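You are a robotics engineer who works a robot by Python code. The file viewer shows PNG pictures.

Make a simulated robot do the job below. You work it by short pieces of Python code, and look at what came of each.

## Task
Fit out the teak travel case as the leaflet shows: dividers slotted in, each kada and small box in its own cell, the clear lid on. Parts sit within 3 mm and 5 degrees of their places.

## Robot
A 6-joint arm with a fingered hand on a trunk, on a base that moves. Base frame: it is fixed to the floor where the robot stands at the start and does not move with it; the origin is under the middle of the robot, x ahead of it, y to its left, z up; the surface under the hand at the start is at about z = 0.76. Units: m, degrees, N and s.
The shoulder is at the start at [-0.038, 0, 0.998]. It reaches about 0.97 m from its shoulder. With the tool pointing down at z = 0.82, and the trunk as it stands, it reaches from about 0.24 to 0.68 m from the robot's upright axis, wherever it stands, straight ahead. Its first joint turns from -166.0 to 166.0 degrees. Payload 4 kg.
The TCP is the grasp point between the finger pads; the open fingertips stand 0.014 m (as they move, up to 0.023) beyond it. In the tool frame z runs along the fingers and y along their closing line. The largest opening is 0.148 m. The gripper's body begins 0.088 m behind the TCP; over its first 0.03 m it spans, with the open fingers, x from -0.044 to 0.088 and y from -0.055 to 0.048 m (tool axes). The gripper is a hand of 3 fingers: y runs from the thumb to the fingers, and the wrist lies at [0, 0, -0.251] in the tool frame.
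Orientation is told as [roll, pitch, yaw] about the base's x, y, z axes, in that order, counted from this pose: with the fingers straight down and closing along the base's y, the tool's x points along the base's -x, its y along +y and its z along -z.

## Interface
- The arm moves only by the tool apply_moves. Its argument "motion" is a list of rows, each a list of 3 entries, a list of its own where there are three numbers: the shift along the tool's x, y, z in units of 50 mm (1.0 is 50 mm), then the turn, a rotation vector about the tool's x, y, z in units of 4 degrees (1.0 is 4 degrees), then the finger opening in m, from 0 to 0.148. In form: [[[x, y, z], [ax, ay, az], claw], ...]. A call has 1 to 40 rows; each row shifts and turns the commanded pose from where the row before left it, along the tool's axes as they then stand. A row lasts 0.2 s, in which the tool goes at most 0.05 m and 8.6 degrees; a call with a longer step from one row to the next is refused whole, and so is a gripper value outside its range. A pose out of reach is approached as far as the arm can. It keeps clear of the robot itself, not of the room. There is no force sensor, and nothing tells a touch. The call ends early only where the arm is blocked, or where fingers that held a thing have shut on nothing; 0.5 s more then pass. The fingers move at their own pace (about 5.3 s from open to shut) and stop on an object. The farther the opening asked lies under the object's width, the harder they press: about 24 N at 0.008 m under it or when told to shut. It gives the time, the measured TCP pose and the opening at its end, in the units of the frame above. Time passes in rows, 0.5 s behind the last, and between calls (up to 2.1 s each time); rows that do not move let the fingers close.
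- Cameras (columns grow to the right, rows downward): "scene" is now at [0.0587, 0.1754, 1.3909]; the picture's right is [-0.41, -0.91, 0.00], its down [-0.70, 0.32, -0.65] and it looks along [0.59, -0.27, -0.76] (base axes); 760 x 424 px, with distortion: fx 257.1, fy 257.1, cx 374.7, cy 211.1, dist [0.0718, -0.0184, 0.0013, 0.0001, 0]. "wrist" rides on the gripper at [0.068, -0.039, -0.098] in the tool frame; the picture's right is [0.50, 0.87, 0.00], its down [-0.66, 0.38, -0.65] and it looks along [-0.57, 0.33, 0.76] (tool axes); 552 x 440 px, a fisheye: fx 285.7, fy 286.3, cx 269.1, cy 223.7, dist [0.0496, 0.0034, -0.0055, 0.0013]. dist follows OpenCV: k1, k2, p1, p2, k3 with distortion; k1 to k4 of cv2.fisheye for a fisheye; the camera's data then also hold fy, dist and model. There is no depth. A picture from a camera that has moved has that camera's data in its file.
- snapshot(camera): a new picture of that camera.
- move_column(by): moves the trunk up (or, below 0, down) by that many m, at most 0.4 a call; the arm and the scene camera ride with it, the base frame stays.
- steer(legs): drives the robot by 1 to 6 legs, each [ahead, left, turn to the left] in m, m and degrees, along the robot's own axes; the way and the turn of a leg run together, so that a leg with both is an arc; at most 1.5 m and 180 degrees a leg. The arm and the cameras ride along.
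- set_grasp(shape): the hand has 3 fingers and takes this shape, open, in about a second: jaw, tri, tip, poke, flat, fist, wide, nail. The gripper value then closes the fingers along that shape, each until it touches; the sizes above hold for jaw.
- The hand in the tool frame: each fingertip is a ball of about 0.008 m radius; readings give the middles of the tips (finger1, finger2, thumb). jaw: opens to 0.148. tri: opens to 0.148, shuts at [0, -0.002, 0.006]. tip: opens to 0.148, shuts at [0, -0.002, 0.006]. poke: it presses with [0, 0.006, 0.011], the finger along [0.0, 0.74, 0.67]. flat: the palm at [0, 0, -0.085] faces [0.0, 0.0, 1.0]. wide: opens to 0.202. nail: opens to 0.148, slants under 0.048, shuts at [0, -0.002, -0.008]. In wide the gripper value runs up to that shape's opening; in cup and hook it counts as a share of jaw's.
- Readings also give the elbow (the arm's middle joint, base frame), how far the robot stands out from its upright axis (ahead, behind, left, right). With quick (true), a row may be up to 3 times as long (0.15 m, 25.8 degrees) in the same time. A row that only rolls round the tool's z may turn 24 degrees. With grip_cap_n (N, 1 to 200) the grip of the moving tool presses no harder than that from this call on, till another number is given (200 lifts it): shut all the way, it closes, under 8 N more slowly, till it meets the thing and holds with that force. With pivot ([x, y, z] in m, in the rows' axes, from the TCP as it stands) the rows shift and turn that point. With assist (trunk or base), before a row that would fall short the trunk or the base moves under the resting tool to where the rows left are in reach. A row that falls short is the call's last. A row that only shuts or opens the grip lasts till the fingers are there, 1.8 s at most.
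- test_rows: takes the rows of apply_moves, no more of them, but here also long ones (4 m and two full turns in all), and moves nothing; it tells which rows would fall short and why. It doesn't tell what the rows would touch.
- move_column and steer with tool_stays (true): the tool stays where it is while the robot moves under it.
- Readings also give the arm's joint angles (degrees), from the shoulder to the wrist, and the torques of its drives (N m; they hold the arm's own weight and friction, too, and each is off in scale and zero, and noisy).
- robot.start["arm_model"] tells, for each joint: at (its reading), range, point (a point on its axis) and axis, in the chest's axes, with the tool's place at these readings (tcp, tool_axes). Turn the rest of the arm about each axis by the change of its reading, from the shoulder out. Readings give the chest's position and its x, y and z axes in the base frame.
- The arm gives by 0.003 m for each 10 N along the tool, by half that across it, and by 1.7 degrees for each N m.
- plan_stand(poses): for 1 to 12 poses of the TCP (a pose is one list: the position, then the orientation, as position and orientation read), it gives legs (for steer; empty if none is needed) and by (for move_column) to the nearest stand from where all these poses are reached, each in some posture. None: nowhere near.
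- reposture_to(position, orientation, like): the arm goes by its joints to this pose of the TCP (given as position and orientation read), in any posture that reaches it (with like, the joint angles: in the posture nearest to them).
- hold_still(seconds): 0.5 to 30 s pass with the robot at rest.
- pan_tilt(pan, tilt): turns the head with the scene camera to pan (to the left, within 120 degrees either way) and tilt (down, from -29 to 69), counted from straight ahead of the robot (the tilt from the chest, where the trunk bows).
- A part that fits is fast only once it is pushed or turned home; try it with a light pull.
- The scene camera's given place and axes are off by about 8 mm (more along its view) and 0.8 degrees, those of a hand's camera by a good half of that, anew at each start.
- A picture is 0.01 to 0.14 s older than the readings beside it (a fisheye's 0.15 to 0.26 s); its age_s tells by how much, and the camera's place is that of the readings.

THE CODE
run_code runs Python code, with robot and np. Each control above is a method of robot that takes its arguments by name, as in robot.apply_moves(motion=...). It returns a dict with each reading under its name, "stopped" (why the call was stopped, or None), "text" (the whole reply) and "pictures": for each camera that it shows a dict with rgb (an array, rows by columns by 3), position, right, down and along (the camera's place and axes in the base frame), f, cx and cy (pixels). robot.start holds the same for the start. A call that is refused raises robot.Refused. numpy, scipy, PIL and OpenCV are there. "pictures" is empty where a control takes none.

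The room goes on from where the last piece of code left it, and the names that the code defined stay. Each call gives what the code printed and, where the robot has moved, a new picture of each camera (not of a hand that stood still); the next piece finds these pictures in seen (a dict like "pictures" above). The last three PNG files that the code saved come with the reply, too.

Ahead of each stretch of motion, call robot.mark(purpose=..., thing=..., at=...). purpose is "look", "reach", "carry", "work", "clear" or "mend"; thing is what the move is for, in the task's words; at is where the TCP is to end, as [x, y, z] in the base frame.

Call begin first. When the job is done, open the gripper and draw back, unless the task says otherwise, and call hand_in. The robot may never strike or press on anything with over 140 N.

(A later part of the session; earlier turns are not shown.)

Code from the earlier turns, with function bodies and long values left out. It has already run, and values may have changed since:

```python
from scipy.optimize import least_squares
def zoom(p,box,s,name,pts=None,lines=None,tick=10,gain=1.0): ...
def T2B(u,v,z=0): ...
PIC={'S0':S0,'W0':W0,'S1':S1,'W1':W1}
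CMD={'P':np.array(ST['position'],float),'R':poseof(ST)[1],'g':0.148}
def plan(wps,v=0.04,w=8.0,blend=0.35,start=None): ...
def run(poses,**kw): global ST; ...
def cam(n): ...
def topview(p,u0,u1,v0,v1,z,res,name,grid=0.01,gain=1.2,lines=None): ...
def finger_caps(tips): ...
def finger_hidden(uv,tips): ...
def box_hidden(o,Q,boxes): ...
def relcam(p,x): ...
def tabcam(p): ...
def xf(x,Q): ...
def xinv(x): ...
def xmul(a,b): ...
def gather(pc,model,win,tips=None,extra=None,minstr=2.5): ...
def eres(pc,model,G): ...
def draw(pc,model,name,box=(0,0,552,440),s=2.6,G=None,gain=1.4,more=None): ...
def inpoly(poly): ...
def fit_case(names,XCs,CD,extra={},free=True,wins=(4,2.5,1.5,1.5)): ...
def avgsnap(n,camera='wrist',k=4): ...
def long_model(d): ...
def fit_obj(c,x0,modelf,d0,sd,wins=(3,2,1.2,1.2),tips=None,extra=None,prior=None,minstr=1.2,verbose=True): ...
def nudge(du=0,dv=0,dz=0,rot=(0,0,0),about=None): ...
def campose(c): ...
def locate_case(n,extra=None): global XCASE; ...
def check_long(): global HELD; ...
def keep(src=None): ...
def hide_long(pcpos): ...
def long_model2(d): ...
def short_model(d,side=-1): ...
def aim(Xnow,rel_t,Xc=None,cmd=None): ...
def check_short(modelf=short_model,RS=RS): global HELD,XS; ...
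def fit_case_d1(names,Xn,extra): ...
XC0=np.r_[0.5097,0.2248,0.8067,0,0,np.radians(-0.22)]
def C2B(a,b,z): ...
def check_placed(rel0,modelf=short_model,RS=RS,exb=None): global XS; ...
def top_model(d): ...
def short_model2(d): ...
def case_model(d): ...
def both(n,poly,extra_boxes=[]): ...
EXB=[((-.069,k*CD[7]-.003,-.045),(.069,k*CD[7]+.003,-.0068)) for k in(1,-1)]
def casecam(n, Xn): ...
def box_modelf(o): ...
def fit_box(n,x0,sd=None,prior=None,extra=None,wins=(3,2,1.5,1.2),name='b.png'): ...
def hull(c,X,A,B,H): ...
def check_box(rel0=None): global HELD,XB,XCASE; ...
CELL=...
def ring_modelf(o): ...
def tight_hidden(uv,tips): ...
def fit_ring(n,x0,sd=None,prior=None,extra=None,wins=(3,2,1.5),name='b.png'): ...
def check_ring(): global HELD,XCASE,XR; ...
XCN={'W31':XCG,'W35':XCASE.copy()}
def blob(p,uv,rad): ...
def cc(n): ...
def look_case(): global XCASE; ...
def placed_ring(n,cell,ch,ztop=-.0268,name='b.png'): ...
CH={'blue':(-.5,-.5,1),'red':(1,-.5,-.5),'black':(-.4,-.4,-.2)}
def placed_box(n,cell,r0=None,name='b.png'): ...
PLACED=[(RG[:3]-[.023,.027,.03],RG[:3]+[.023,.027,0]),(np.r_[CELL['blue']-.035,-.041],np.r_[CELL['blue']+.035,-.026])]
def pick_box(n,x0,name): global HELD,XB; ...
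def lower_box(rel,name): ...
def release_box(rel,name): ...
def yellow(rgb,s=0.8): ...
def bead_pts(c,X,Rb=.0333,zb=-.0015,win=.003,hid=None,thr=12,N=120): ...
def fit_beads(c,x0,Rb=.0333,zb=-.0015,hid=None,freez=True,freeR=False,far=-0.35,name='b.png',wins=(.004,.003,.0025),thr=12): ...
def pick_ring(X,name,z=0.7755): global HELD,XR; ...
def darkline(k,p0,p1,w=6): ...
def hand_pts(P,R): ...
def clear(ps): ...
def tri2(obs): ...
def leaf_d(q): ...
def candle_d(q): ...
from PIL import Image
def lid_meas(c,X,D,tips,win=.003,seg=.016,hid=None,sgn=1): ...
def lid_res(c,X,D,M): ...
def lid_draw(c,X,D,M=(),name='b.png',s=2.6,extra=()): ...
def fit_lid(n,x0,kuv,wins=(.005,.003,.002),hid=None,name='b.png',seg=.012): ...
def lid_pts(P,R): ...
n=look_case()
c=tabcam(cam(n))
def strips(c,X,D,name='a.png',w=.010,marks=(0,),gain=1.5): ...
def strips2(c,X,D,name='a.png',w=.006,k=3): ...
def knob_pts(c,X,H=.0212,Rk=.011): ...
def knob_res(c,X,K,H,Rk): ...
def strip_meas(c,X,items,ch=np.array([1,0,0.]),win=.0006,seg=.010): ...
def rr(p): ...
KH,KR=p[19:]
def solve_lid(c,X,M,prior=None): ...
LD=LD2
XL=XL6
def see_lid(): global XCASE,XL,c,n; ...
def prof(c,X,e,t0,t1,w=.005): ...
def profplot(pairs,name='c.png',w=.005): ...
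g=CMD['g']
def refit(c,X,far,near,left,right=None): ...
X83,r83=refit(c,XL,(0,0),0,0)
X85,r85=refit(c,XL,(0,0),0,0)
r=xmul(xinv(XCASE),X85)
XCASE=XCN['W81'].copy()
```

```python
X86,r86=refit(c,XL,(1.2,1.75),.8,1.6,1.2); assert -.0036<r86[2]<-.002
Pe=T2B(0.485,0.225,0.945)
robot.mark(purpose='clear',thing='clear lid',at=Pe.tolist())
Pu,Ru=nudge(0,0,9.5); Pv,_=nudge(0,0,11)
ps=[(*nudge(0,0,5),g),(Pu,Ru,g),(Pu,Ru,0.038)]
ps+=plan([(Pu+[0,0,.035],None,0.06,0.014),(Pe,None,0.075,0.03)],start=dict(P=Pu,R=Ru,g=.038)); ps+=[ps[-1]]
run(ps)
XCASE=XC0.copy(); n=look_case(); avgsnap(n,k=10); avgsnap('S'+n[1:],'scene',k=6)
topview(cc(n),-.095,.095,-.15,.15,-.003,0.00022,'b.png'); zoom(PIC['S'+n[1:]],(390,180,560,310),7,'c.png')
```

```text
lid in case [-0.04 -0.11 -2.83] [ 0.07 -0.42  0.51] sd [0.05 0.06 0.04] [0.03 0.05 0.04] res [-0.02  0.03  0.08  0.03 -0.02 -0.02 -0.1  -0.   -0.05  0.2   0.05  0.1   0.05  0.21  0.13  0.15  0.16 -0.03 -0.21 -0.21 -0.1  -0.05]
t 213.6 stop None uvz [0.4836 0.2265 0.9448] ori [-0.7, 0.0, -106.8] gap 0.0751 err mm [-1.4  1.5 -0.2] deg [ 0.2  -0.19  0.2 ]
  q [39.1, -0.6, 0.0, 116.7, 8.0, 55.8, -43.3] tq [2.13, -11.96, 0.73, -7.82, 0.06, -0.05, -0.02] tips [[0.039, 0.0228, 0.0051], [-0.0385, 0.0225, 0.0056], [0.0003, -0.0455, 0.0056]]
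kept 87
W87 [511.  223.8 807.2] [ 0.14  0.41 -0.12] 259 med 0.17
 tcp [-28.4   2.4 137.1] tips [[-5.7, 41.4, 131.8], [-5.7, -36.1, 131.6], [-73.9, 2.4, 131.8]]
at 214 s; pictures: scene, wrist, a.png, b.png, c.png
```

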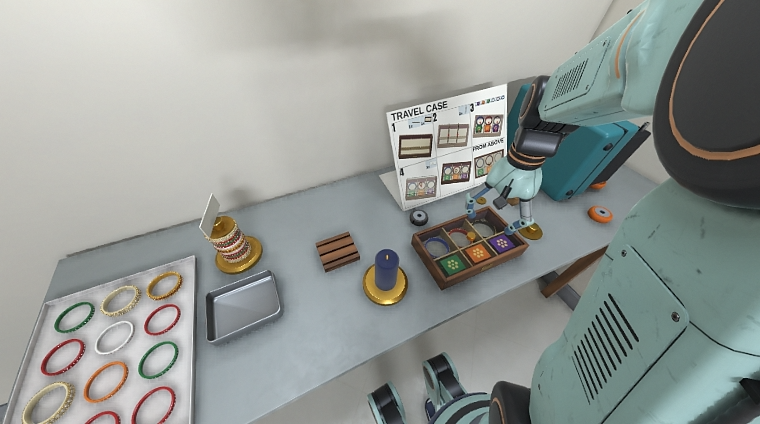

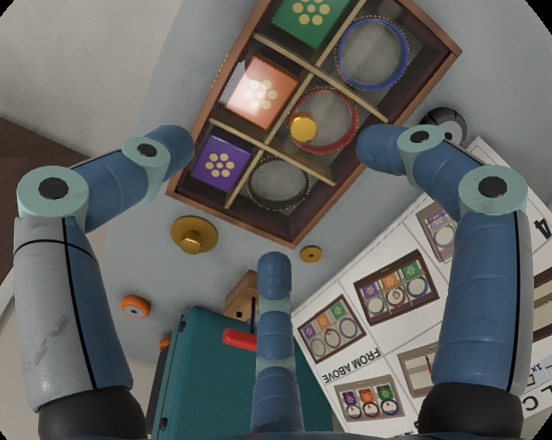

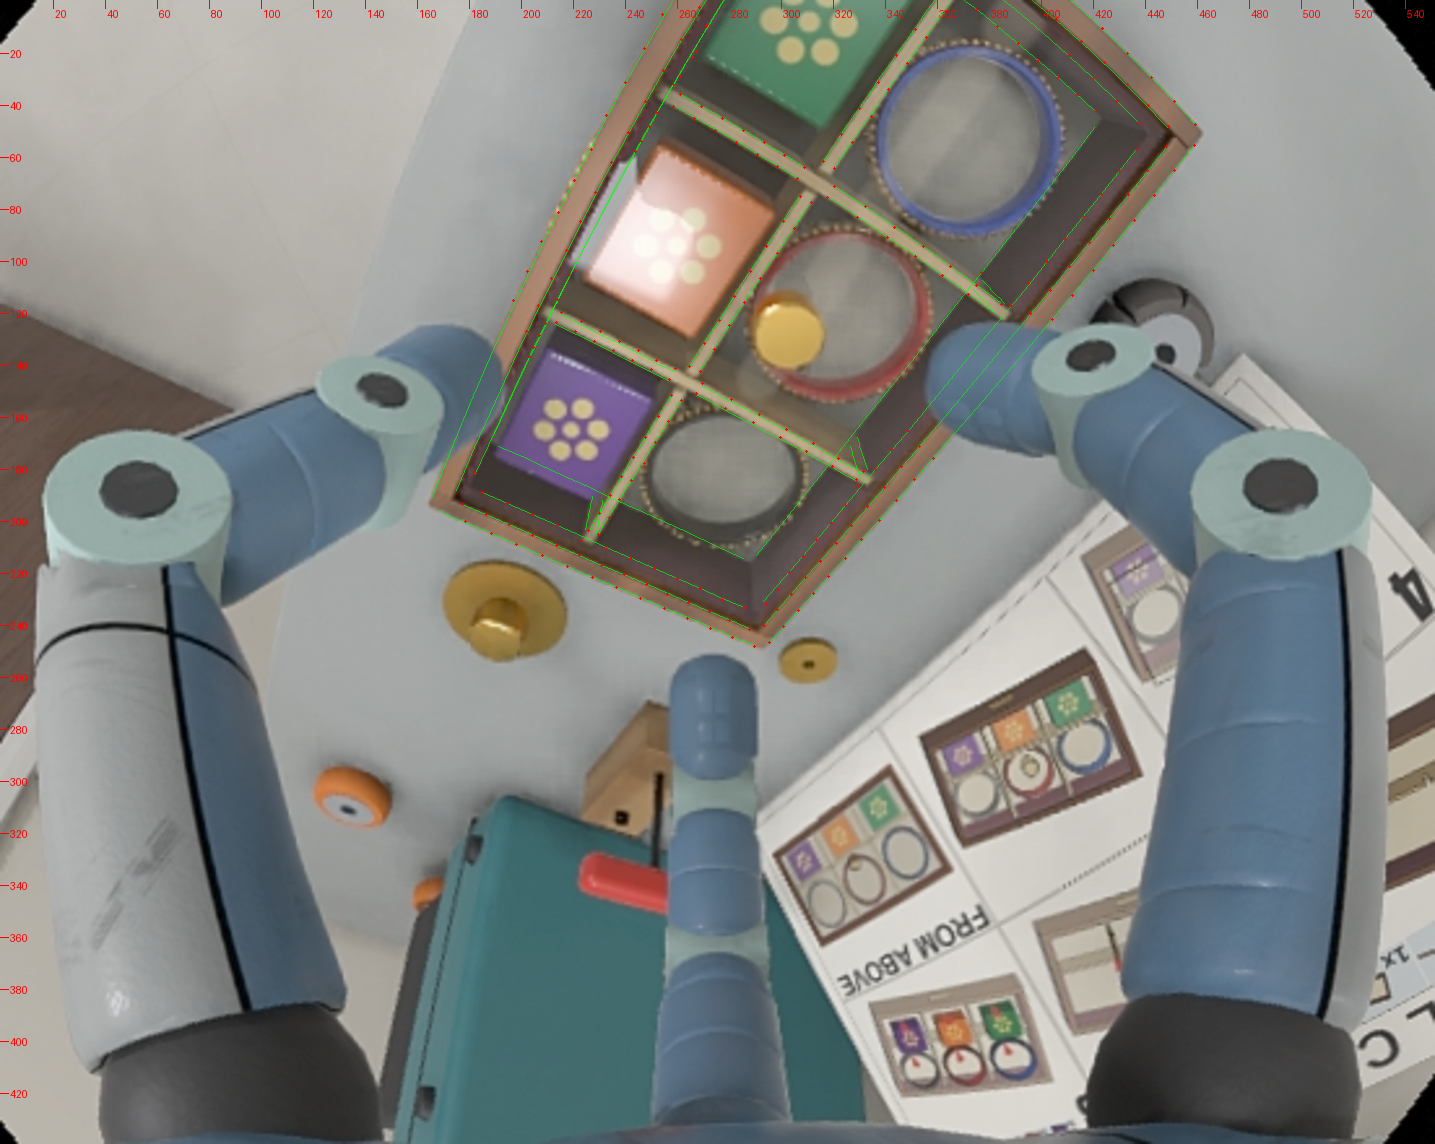

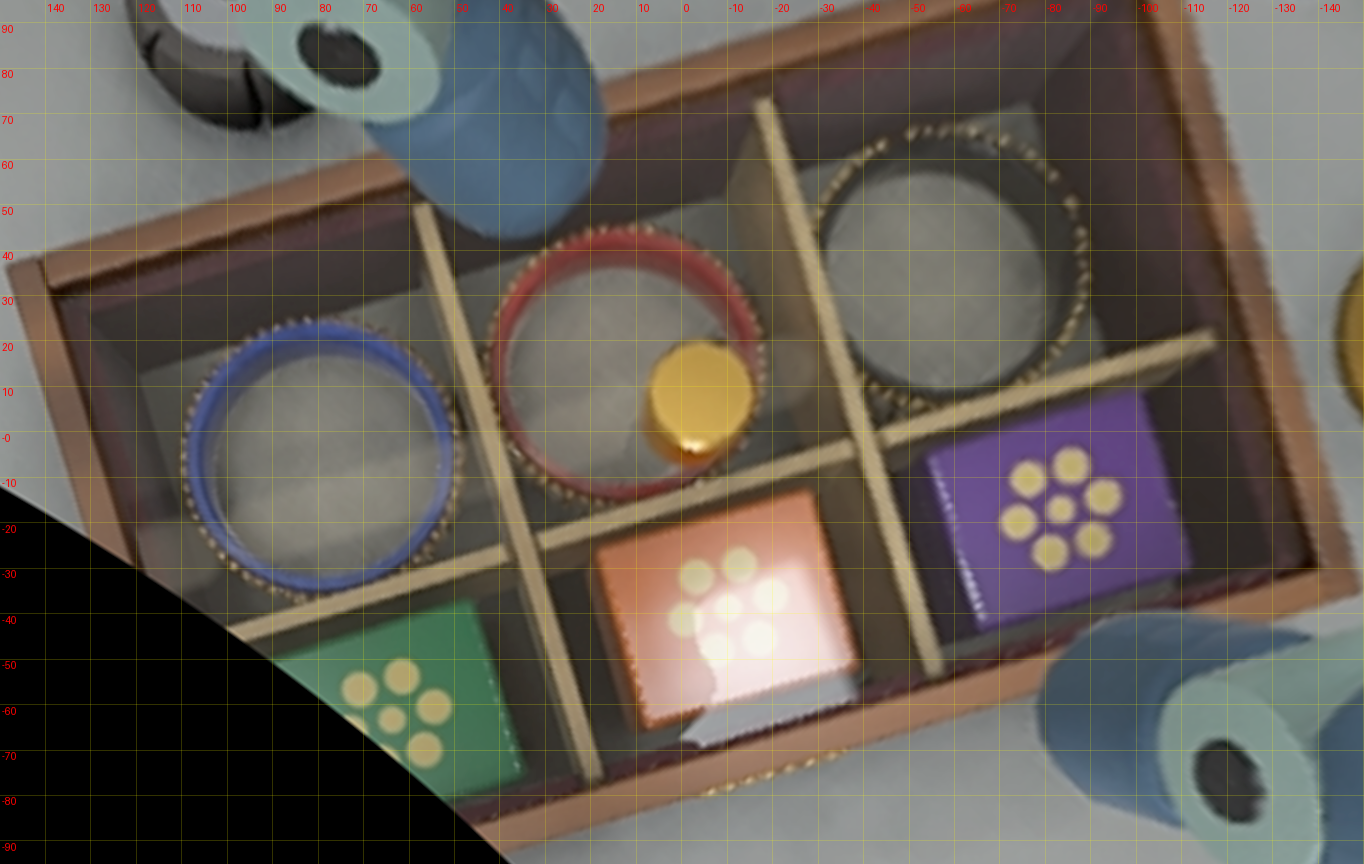

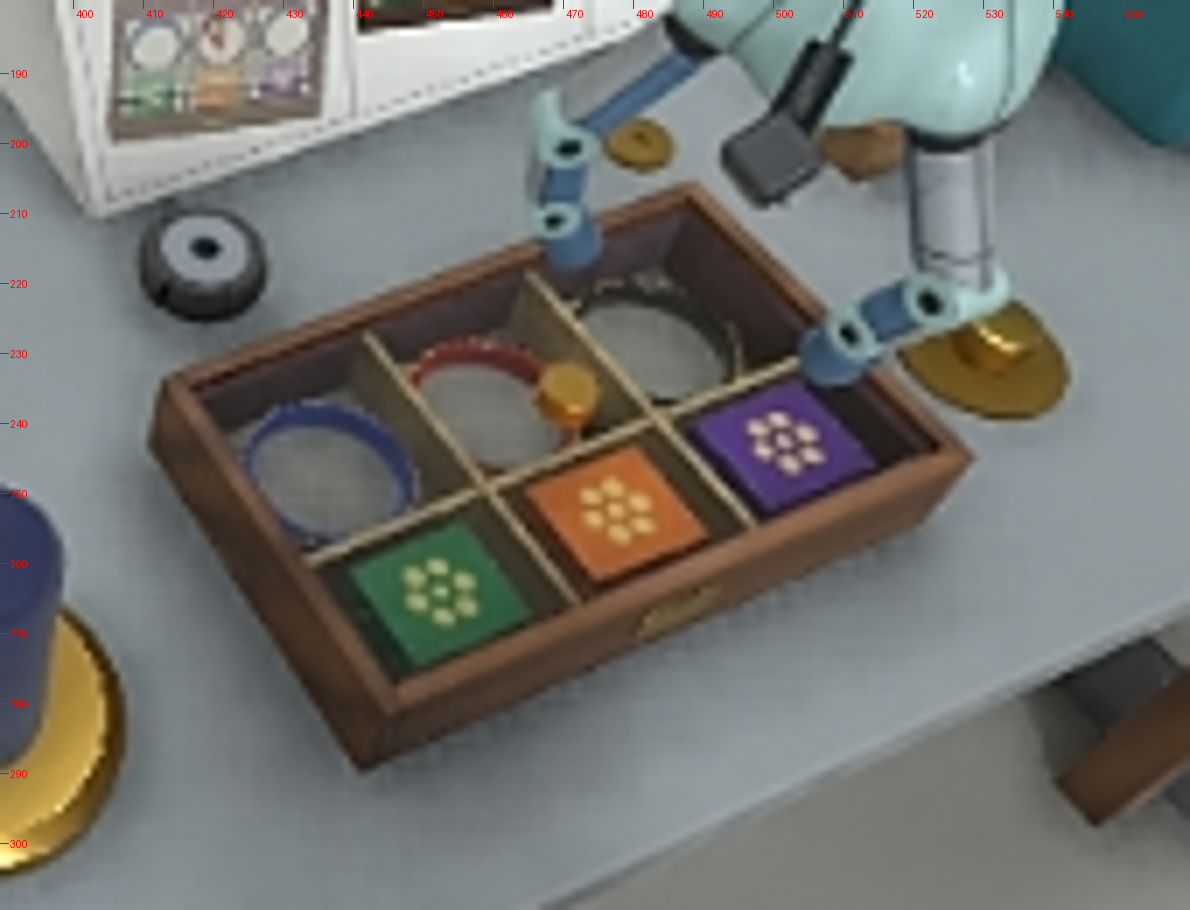

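```python
for k in('green','orange','purple'): print(k,end=' '); placed_box(n,CELL[k],name='a.png')
for k in('blue','red','black'): print(k,end=' '); placed_ring(n,CELL[k],CH[k],name='a.png')
c=tabcam(cam(n)); XL=xmul(XCASE,np.r_[0,0,-.0028,0,0,0]); K=knob_pts(c,XL,KH,KR)
s=least_squares(lambda d:knob_res(c,xmul(XCASE,np.r_[d,-.0028,0,0,0]),K,KH,KR),[0,0],x_scale=1e-3); print('lid knob off centre mm',s.x*1000)
strips(c,XL,LD,'a.png',w=.010)
d=np.clip(128+3*(PIC['S'+n[1:]]['rgb'].astype(float)-PIC['S69']['rgb']),0,255).astype(np.uint8); Image.fromarray(d).resize((1520,848)).save('b.png')
```

```text
green box off centre mm [-0.83 -0.38] yaw 0.03 51 med 0.16455774273969967
orange box off centre mm [ 1.14 -0.32] yaw -1.58 64 med 0.2022632029647097
purple box off centre mm [0.47 1.3 ] yaw -0.02 68 med 0.1403548344119543
blue coarse [ 0.5 -1.   0. ]
ring off centre mm [ 0.16 -1.3 ] R 29.69 87 med 0.1970336197724994
red coarse [0.5 2.  0. ]
ring off centre mm [-0.09  1.96] R 29.83 76 med 0.18441602203621932
black coarse [-0.5  0.5  0. ]
ring off centre mm [-0.43  0.46] R 29.92 79 med 0.12893861522287936
lid knob off centre mm [-0.3079  0.2034]
at 214 s; pictures: a.png, b.png
```

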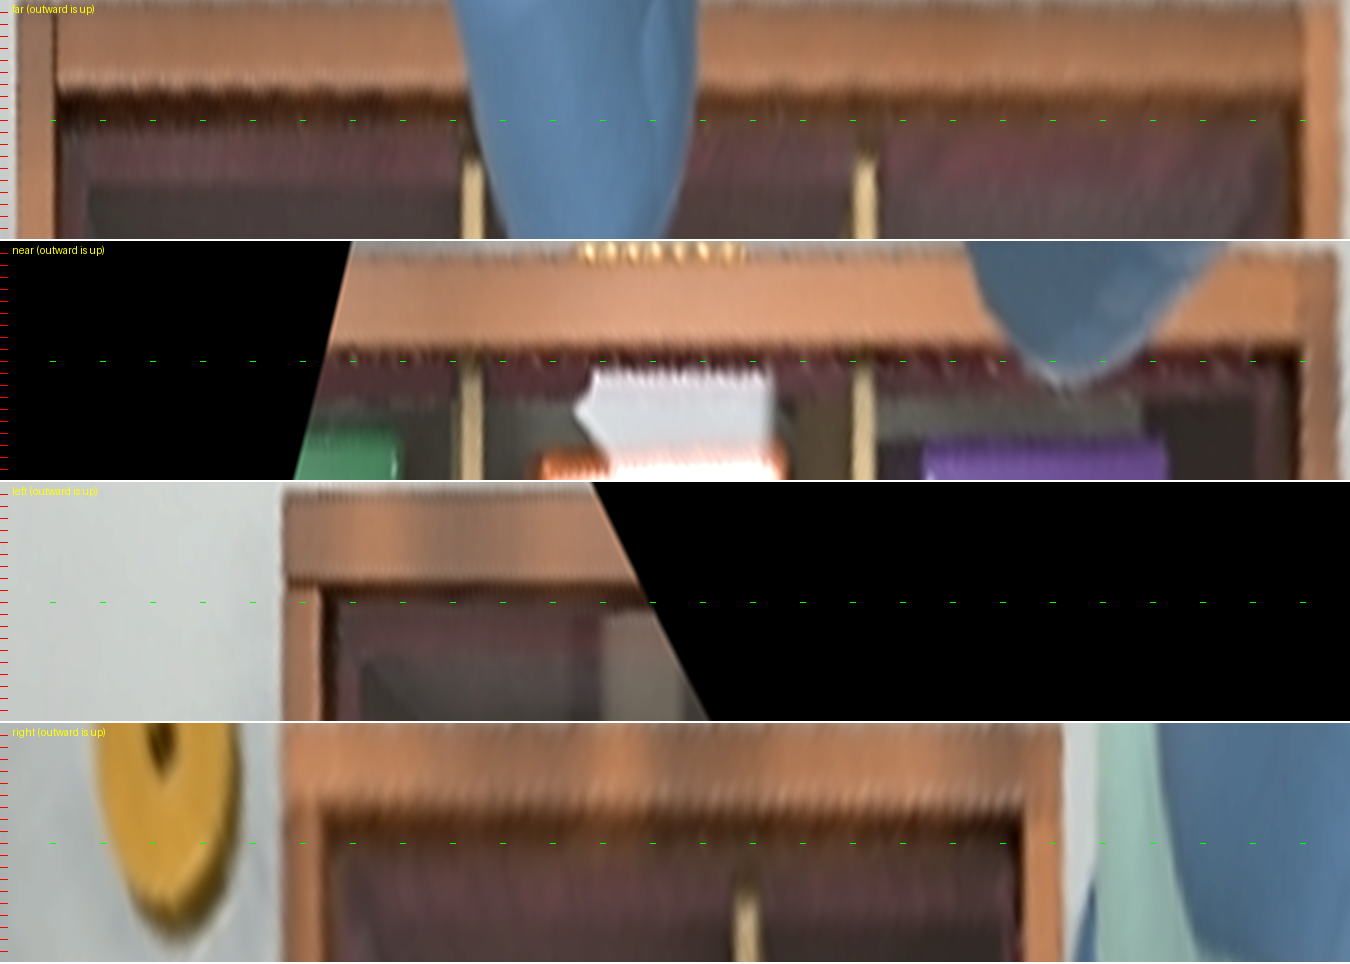

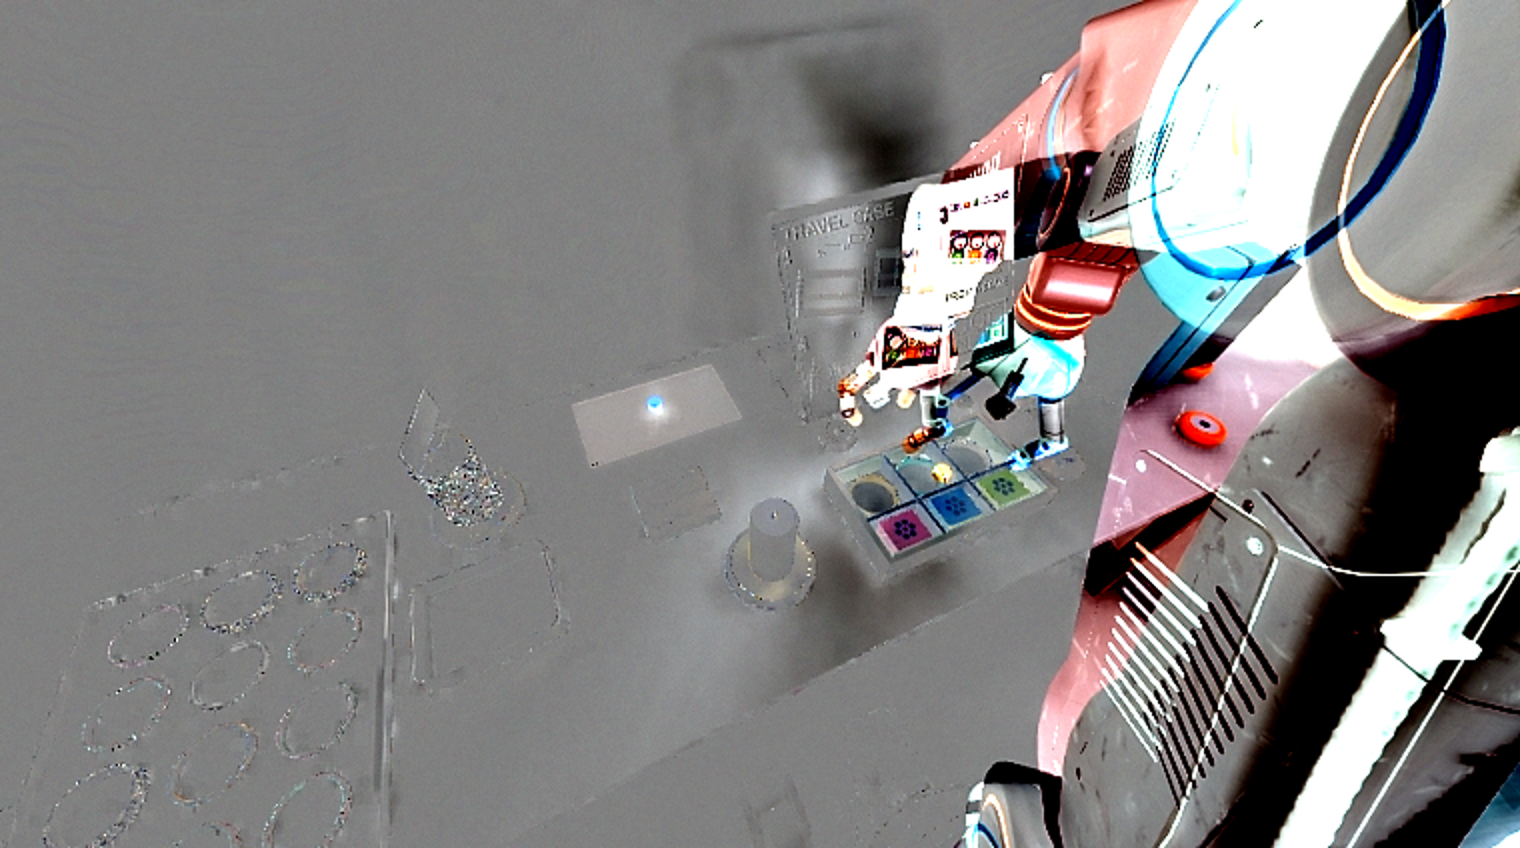

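Request:
hand_in()

```text
Handed in.
```

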